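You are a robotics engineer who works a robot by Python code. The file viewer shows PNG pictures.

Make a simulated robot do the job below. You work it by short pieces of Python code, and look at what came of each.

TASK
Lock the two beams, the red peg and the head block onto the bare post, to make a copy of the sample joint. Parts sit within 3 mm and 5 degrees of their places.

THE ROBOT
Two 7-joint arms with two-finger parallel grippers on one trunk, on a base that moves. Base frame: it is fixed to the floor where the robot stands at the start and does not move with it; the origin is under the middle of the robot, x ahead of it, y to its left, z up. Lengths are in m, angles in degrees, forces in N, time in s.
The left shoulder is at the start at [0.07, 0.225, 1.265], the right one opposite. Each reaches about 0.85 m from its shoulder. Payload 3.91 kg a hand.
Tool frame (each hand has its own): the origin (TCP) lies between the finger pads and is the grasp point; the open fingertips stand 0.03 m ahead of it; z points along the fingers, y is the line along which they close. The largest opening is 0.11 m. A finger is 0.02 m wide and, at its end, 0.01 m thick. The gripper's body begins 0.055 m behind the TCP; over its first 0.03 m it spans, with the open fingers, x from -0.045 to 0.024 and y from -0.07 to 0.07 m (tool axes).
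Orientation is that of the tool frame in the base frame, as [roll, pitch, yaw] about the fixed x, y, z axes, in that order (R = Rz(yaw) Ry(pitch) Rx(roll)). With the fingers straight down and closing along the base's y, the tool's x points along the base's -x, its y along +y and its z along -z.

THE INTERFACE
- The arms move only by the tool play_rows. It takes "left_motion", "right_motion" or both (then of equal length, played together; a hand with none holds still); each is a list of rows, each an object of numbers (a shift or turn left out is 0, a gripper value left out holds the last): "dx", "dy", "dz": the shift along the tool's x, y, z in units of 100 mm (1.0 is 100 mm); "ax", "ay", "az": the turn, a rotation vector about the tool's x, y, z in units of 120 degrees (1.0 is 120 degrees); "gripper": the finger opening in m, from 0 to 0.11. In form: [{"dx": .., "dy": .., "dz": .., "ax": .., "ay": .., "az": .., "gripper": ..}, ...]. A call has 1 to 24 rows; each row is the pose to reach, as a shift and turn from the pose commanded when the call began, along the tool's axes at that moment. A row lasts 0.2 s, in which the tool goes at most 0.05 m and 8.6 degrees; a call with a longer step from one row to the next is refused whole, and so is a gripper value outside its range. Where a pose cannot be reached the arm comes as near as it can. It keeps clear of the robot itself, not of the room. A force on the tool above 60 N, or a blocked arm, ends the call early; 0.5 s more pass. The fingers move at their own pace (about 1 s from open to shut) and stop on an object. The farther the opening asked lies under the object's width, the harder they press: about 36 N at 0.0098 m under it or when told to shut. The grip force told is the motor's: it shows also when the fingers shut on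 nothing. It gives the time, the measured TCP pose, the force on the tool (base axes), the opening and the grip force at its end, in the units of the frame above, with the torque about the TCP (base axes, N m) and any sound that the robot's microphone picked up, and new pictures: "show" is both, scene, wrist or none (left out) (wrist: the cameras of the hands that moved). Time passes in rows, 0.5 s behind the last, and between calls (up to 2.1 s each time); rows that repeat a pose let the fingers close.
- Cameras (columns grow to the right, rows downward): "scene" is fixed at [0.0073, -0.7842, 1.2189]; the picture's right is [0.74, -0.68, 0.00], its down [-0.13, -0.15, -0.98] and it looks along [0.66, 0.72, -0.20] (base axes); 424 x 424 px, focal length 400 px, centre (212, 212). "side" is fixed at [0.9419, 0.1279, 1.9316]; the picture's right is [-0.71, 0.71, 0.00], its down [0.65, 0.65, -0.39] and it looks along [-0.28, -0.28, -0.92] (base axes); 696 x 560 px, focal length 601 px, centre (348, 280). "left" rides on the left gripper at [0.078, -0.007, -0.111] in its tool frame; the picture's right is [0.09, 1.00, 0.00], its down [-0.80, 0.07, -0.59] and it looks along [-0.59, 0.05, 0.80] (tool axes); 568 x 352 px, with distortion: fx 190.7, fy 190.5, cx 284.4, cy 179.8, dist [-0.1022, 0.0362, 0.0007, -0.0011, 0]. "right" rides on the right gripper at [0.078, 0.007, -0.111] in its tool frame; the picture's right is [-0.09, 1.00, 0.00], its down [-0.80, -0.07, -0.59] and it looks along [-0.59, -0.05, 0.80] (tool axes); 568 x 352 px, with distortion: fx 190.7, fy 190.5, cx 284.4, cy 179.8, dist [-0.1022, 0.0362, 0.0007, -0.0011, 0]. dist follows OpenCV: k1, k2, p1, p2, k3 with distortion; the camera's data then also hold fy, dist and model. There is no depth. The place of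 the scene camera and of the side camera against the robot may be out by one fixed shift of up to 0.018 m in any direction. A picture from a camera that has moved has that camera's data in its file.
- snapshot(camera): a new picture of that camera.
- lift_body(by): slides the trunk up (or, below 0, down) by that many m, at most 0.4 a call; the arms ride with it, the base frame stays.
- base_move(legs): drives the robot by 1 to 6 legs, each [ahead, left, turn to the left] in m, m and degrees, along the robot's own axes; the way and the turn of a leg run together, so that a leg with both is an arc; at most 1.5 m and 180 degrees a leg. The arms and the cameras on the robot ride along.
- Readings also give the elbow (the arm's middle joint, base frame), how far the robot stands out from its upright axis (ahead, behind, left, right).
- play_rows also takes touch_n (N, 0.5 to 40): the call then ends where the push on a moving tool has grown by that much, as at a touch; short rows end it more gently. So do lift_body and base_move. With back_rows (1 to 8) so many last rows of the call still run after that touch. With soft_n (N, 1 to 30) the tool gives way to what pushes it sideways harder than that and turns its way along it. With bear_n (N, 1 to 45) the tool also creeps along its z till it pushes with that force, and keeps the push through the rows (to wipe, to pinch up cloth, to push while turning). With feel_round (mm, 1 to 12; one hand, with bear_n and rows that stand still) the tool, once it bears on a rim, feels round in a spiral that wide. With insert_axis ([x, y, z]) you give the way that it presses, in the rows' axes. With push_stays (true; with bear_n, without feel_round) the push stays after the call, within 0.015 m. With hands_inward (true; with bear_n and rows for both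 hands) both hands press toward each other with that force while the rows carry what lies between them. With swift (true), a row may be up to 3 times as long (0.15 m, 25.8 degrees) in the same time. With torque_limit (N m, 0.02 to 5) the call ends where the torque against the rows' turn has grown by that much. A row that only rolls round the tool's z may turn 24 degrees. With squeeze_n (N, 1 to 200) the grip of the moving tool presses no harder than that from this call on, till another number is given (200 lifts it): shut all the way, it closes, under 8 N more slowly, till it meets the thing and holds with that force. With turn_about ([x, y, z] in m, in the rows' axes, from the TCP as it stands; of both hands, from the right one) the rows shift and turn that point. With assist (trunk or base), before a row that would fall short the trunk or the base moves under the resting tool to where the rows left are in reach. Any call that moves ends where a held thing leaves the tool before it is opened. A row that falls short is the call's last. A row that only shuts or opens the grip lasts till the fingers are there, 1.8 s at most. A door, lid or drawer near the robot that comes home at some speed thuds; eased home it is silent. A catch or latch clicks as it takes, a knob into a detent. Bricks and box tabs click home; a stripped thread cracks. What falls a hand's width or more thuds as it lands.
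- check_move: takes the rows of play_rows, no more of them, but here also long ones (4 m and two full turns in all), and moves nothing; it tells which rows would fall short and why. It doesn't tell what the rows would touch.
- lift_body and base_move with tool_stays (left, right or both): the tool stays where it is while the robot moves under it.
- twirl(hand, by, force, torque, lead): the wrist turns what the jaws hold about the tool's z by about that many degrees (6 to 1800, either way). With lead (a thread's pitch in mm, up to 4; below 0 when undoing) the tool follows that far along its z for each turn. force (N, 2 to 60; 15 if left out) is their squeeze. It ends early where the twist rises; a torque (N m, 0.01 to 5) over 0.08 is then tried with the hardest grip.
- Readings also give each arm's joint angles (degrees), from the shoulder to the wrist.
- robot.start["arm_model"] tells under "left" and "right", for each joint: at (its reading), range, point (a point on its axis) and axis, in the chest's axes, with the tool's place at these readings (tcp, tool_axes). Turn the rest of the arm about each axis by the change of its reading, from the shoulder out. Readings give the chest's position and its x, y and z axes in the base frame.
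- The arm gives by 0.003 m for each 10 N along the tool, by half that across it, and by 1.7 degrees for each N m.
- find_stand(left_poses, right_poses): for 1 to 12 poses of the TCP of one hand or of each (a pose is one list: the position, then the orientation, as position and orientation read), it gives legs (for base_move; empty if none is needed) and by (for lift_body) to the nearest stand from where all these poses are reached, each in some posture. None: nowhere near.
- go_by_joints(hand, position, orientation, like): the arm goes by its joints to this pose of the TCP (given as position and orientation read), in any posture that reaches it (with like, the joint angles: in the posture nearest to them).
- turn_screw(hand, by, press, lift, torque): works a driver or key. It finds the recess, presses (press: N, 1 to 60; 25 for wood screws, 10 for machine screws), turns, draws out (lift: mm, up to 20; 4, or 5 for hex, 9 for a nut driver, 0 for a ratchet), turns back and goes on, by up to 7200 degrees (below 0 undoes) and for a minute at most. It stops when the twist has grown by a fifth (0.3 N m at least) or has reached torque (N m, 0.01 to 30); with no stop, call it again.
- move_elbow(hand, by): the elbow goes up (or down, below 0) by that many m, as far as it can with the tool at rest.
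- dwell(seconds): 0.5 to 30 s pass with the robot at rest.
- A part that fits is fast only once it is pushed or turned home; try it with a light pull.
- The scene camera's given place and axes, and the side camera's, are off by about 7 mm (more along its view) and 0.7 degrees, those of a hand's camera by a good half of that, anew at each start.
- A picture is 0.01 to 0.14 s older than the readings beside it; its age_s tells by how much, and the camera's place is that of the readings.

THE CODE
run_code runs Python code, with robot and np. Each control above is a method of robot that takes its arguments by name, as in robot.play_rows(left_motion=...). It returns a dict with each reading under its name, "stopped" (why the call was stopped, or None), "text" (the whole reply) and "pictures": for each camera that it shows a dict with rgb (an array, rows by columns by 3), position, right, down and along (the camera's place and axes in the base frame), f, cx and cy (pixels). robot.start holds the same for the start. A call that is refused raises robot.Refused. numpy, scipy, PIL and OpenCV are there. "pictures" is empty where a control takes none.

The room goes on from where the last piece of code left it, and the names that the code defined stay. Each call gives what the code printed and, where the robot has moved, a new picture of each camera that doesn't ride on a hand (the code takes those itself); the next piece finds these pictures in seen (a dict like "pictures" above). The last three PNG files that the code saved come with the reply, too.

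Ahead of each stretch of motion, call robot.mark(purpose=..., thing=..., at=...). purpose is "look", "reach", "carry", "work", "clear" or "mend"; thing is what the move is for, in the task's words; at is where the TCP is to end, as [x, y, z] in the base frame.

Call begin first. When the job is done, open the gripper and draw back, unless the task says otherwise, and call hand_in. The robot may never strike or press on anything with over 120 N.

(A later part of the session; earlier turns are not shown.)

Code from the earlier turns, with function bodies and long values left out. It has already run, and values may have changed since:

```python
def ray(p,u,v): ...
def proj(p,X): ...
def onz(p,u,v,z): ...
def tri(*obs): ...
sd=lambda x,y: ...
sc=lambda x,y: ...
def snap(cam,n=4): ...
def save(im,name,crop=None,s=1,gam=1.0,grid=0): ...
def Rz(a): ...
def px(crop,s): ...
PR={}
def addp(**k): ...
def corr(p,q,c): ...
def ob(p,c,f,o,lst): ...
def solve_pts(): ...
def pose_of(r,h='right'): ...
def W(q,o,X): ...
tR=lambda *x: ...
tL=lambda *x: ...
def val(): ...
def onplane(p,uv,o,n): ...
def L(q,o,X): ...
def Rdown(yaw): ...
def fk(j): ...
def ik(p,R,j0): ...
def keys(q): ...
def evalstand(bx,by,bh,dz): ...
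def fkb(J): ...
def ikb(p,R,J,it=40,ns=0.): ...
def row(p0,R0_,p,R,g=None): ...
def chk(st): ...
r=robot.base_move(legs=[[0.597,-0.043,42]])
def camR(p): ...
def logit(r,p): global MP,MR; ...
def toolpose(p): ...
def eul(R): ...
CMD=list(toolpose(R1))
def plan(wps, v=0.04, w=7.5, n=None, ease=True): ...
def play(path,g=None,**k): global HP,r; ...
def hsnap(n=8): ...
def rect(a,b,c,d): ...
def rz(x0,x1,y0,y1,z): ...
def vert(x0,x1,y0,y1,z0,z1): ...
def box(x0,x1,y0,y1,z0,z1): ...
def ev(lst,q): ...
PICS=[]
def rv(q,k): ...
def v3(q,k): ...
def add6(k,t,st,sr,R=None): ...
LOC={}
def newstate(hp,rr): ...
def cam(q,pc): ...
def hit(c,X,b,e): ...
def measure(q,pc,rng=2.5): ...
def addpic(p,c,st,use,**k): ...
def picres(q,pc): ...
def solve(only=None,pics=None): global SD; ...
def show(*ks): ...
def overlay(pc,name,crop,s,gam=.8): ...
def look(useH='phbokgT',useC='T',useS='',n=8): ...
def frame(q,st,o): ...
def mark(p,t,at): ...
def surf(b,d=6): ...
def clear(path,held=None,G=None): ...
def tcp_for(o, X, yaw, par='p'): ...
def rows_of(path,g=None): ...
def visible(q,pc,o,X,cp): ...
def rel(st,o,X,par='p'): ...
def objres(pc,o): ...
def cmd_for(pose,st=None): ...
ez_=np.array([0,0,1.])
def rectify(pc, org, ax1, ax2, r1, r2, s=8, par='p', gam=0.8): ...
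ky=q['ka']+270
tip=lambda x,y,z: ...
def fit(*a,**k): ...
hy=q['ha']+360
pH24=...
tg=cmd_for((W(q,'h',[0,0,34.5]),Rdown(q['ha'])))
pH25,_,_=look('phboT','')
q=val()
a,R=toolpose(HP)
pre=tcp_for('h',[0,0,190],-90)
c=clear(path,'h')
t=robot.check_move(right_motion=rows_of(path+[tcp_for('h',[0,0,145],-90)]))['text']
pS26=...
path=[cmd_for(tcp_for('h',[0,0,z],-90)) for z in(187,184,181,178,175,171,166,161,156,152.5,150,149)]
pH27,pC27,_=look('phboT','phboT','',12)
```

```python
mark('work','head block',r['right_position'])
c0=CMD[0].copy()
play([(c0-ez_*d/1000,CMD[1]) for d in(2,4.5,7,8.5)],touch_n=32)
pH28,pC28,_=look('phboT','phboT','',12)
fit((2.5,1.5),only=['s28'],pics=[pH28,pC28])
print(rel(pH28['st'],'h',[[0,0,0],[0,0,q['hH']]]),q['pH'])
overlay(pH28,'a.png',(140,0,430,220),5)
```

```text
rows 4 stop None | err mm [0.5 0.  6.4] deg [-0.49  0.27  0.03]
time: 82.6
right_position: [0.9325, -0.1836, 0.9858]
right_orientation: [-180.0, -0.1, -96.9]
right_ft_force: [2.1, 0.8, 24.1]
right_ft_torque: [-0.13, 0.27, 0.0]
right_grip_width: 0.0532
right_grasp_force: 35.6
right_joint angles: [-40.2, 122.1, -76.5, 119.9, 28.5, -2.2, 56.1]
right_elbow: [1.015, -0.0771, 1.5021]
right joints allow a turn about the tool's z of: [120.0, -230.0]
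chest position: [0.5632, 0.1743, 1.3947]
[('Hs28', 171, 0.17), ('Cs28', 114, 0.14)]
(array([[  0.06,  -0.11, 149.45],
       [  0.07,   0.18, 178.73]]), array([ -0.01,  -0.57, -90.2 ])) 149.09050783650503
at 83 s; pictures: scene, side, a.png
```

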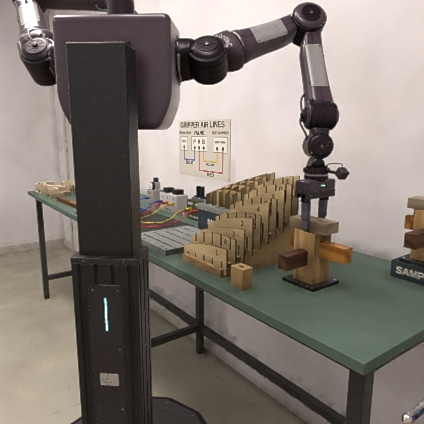

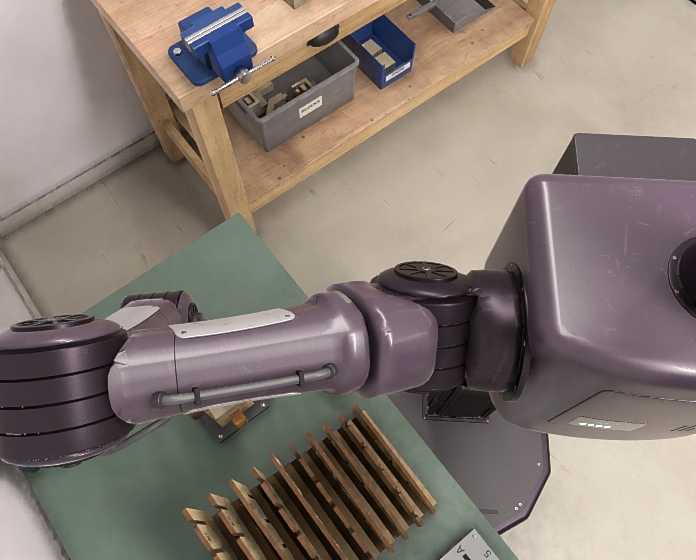

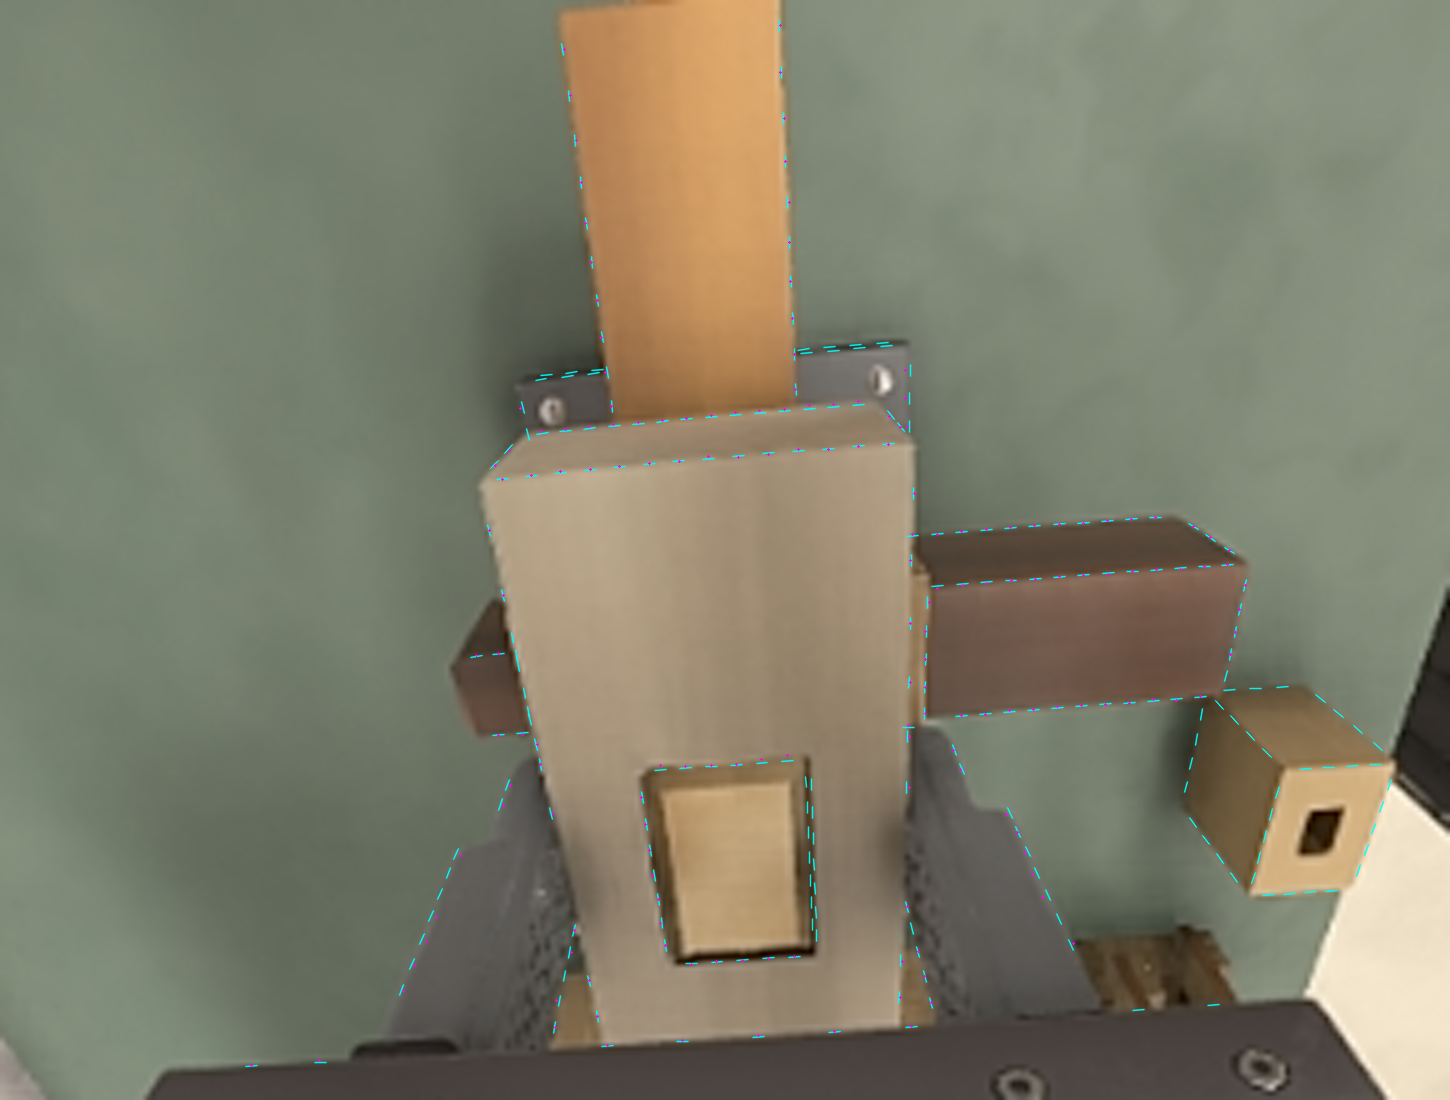

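```python
end=W(q,'p',[-40,-130,290]);mark('clear','head block',end)
play([(c0-ez_*.004,CMD[1]),(c0-ez_*.0025,CMD[1]),(c0-ez_*.0025,CMD[1])],[None,None,.085])
add6('Z',(0,0,149.3),1.5,1,Rz(-90));LOC['h']=('p','Z');q=val()
path=plan([(W(q,'p',[0,-3,232]),ky),(end,ky)],v=.036)
c=clear(path,None,42);t=robot.check_move(right_motion=rows_of(path))['text'];print(t,len(path))
if c>5 and t=='every row is in reach' and r['right_grip_width']>.078:
    play(path)
    add6('D',v3(q,'Qt'),2,1.5);LOC['b']=('p','D');add6('E',v3(q,'Nt'),2,1.5,Rz(90));LOC['o']=('p','E');q=val()
    pH29,pC29,pS29=look('phbokT','phbokT','phbo',12)
    fit((2.5,1.5),only=['s29','Z','D','E'],pics=[pH29,pC29,pS29]);show('Z','D','E')
    save(pH29['p'],'a.png',(0,0,568,260),3);save(pC29['p'],'b.png',(220,170,424,310),7,.8);save(pS29['p'],'c.png',(0,300,440,560),3)
```

```text
rows 3 stop None | err mm [-0.8  0.3 -0.4] deg [-0.06  0.1  -0.09]
time: 83.9
right_position: [0.9307, -0.185, 0.9832]
right_orientation: [-179.7, 0.3, -96.9]
right_ft_force: [0.2, 0.6, -0.4]
right_ft_torque: [-0.01, 0.01, 0.0]
right_grip_width: 0.0853
right_grasp_force: 0.0
right_joint angles: [-40.0, 121.9, -76.8, 120.3, 29.0, -2.7, 55.6]
right_elbow: [1.0104, -0.0797, 1.4989]
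right joints allow a turn about the tool's z of: [120.0, -230.0]
chest position: [0.5641, 0.1726, 1.3944]
clearances {('hand', 'p'): (16.1, 1), ('hand', 'h'): (15.0, 1), ('hand', 'o'): (51.4, 1), ('hand', 'g'): (44.1, 1)}
every row is in reach 7
rows 7 stop None | err mm [0.1 0.6 0.3] deg [ 0.22 -0.32  0.08]
time: 85.7
right_position: [0.8786, -0.3077, 1.0905]
right_orientation: [-179.8, 0.2, -96.8]
right_ft_force: [-0.1, 0.3, 0.3]
right_ft_torque: [0.03, -0.04, -0.05]
right_grip_width: 0.0853
right_grasp_force: 0.1
right_joint angles: [-34.4, 120.4, -112.2, 111.1, 54.9, 13.0, 48.7]
right_elbow: [0.9972, -0.0976, 1.511]
right joints allow a turn about the tool's z of: [130.0, -220.0]
chest position: [0.5638, 0.1722, 1.3941]
[('Hs29', 141, 0.13), ('Cs29', 151, 0.12), ('Ss29', 5, 0.07)]
{'Ztx': (0.21, 0.42), 'Zrx': (-0.34, 0.32), 'Zty': (0.21, 0.41), 'Zry': (-0.24, 0.48), 'Ztz': (149.53, 0.3), 'Zrz': (-0.15, 0.37), 'Dtx': (-35.4, 0.48), 'Drx': (-0.1, 0.5), 'Dty': (0.07, 0.54), 'Dry': (-0.9, 0.63), 'Dtz': (59.8, 0.61), 'Drz': (0.36, 0.45), 'Etx': (-0.38, 0.43), 'Erx': (-0.0, 0.43), 'Ety': (-34.73, 0.41), 'Ery': (0.38, 0.42), 'Etz': (85.14, 0.44), 'Erz': (0.01, 0.39)}
at 86 s; pictures: scene, side, a.png, b.png, c.png
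```

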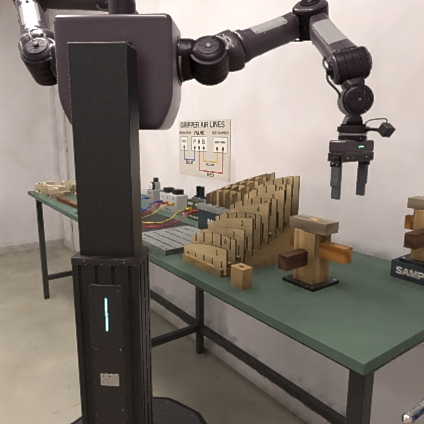

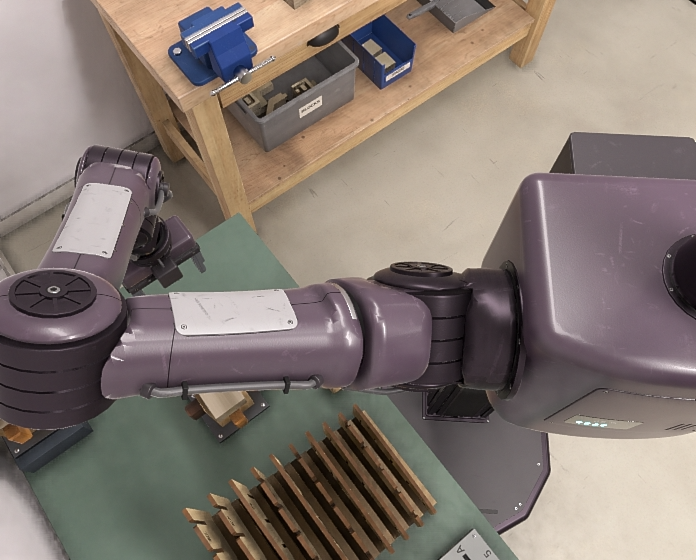

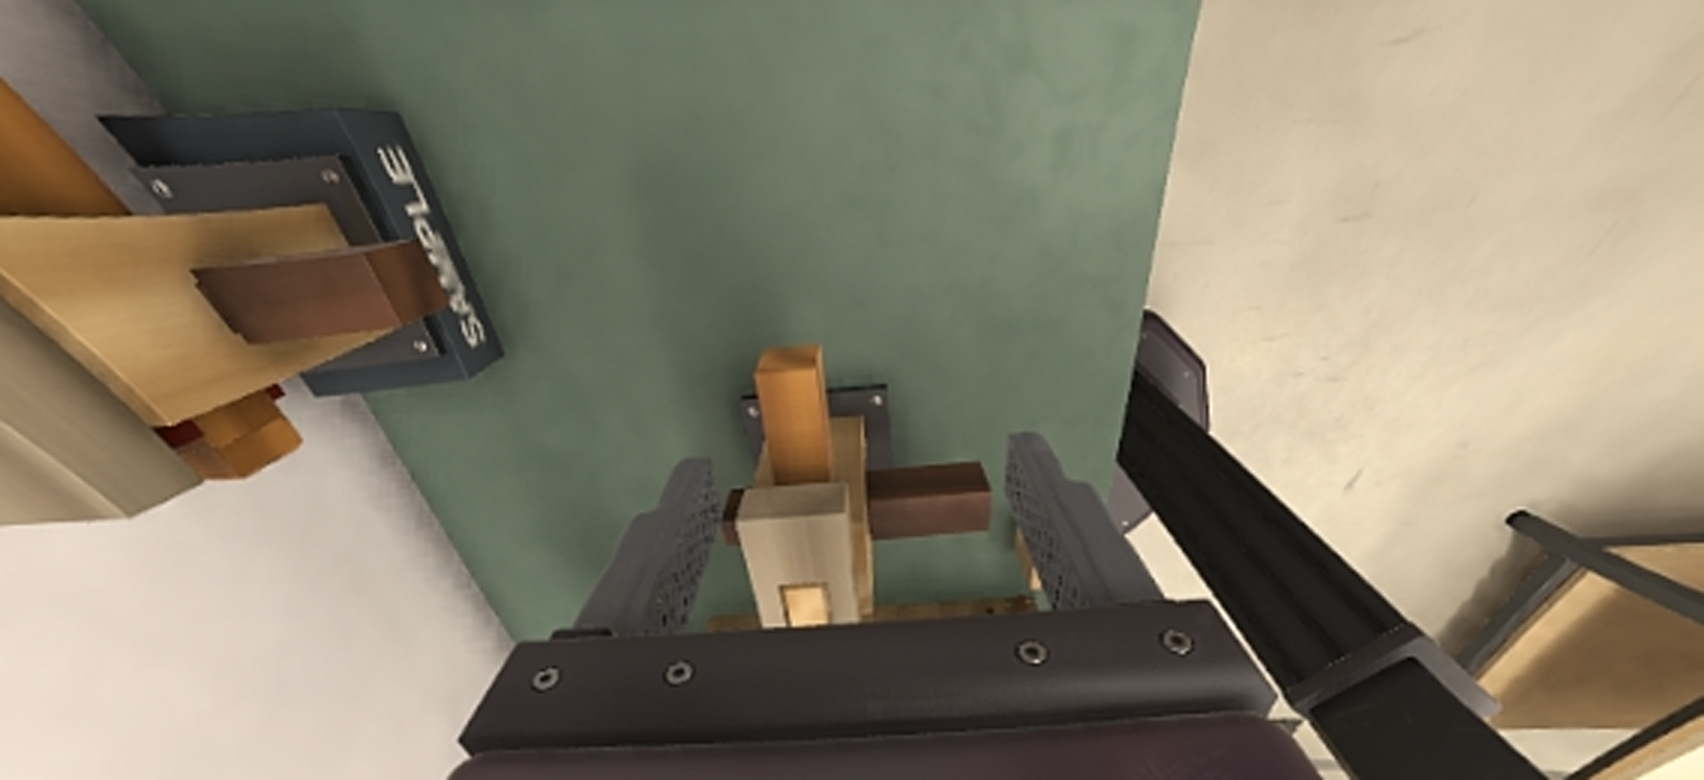

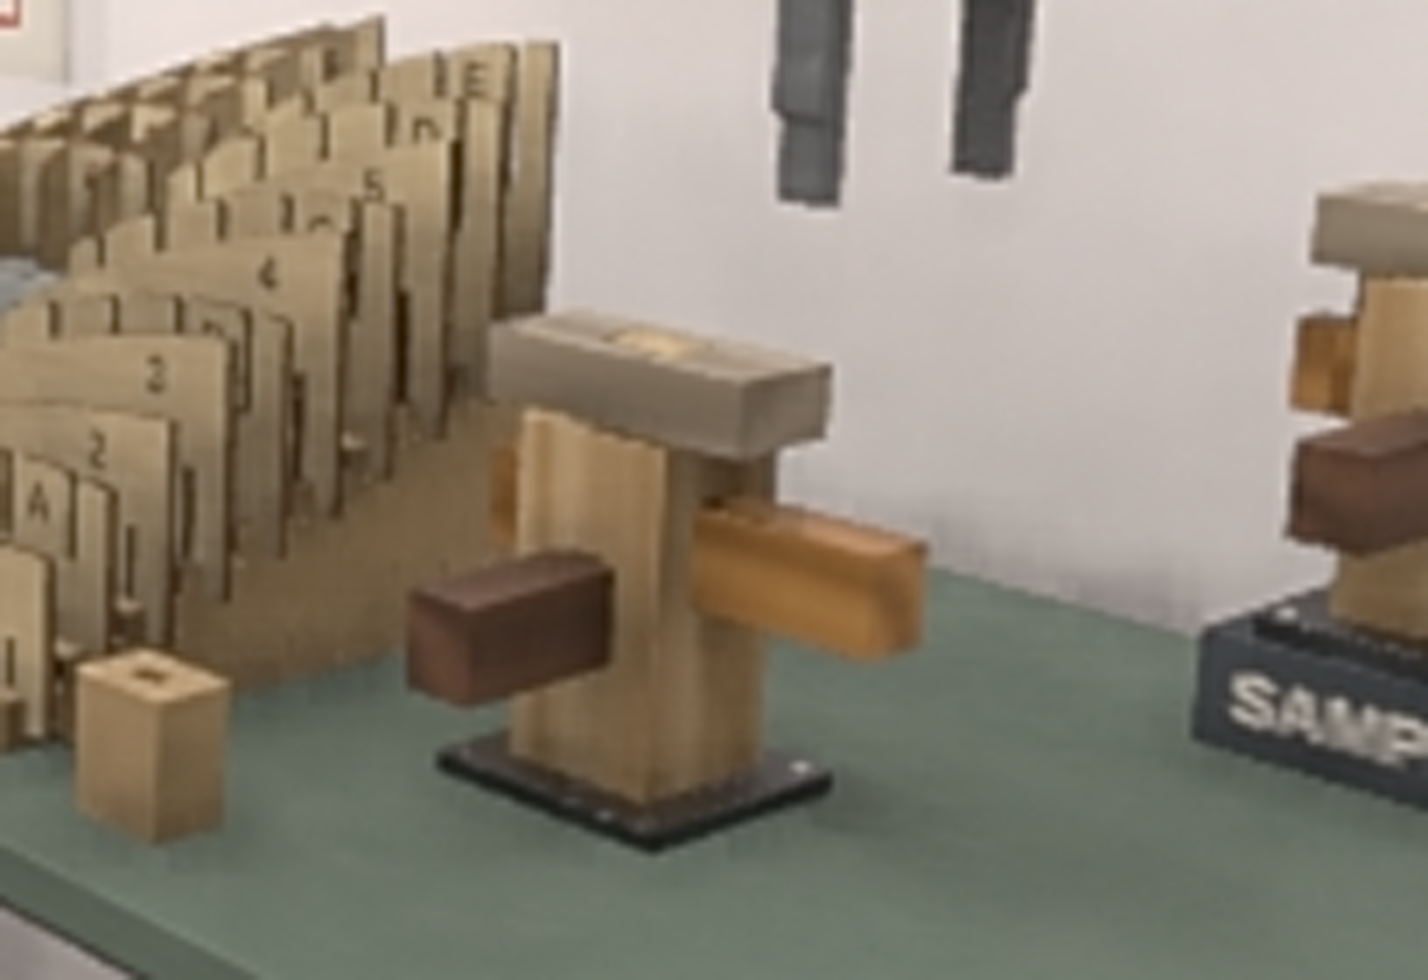

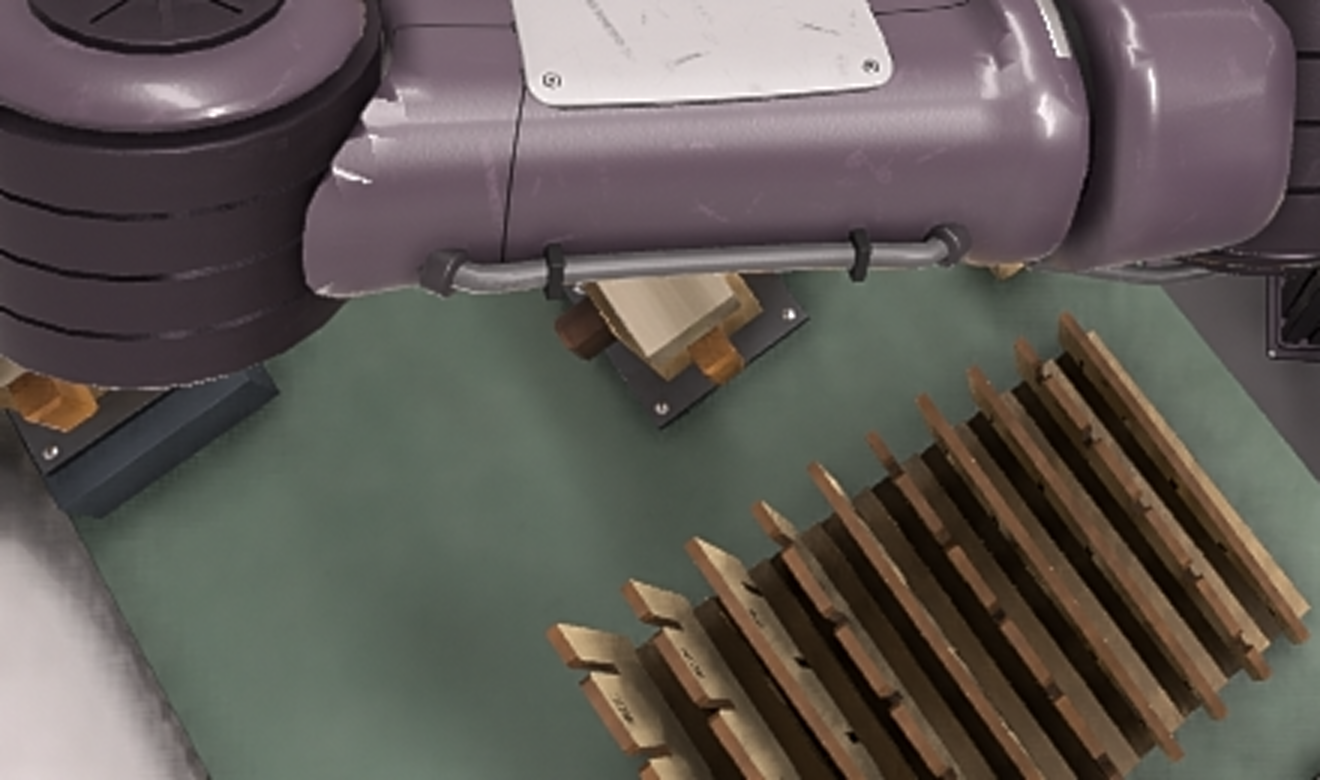

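Request:
hand_in()

```text
Handed in.
```

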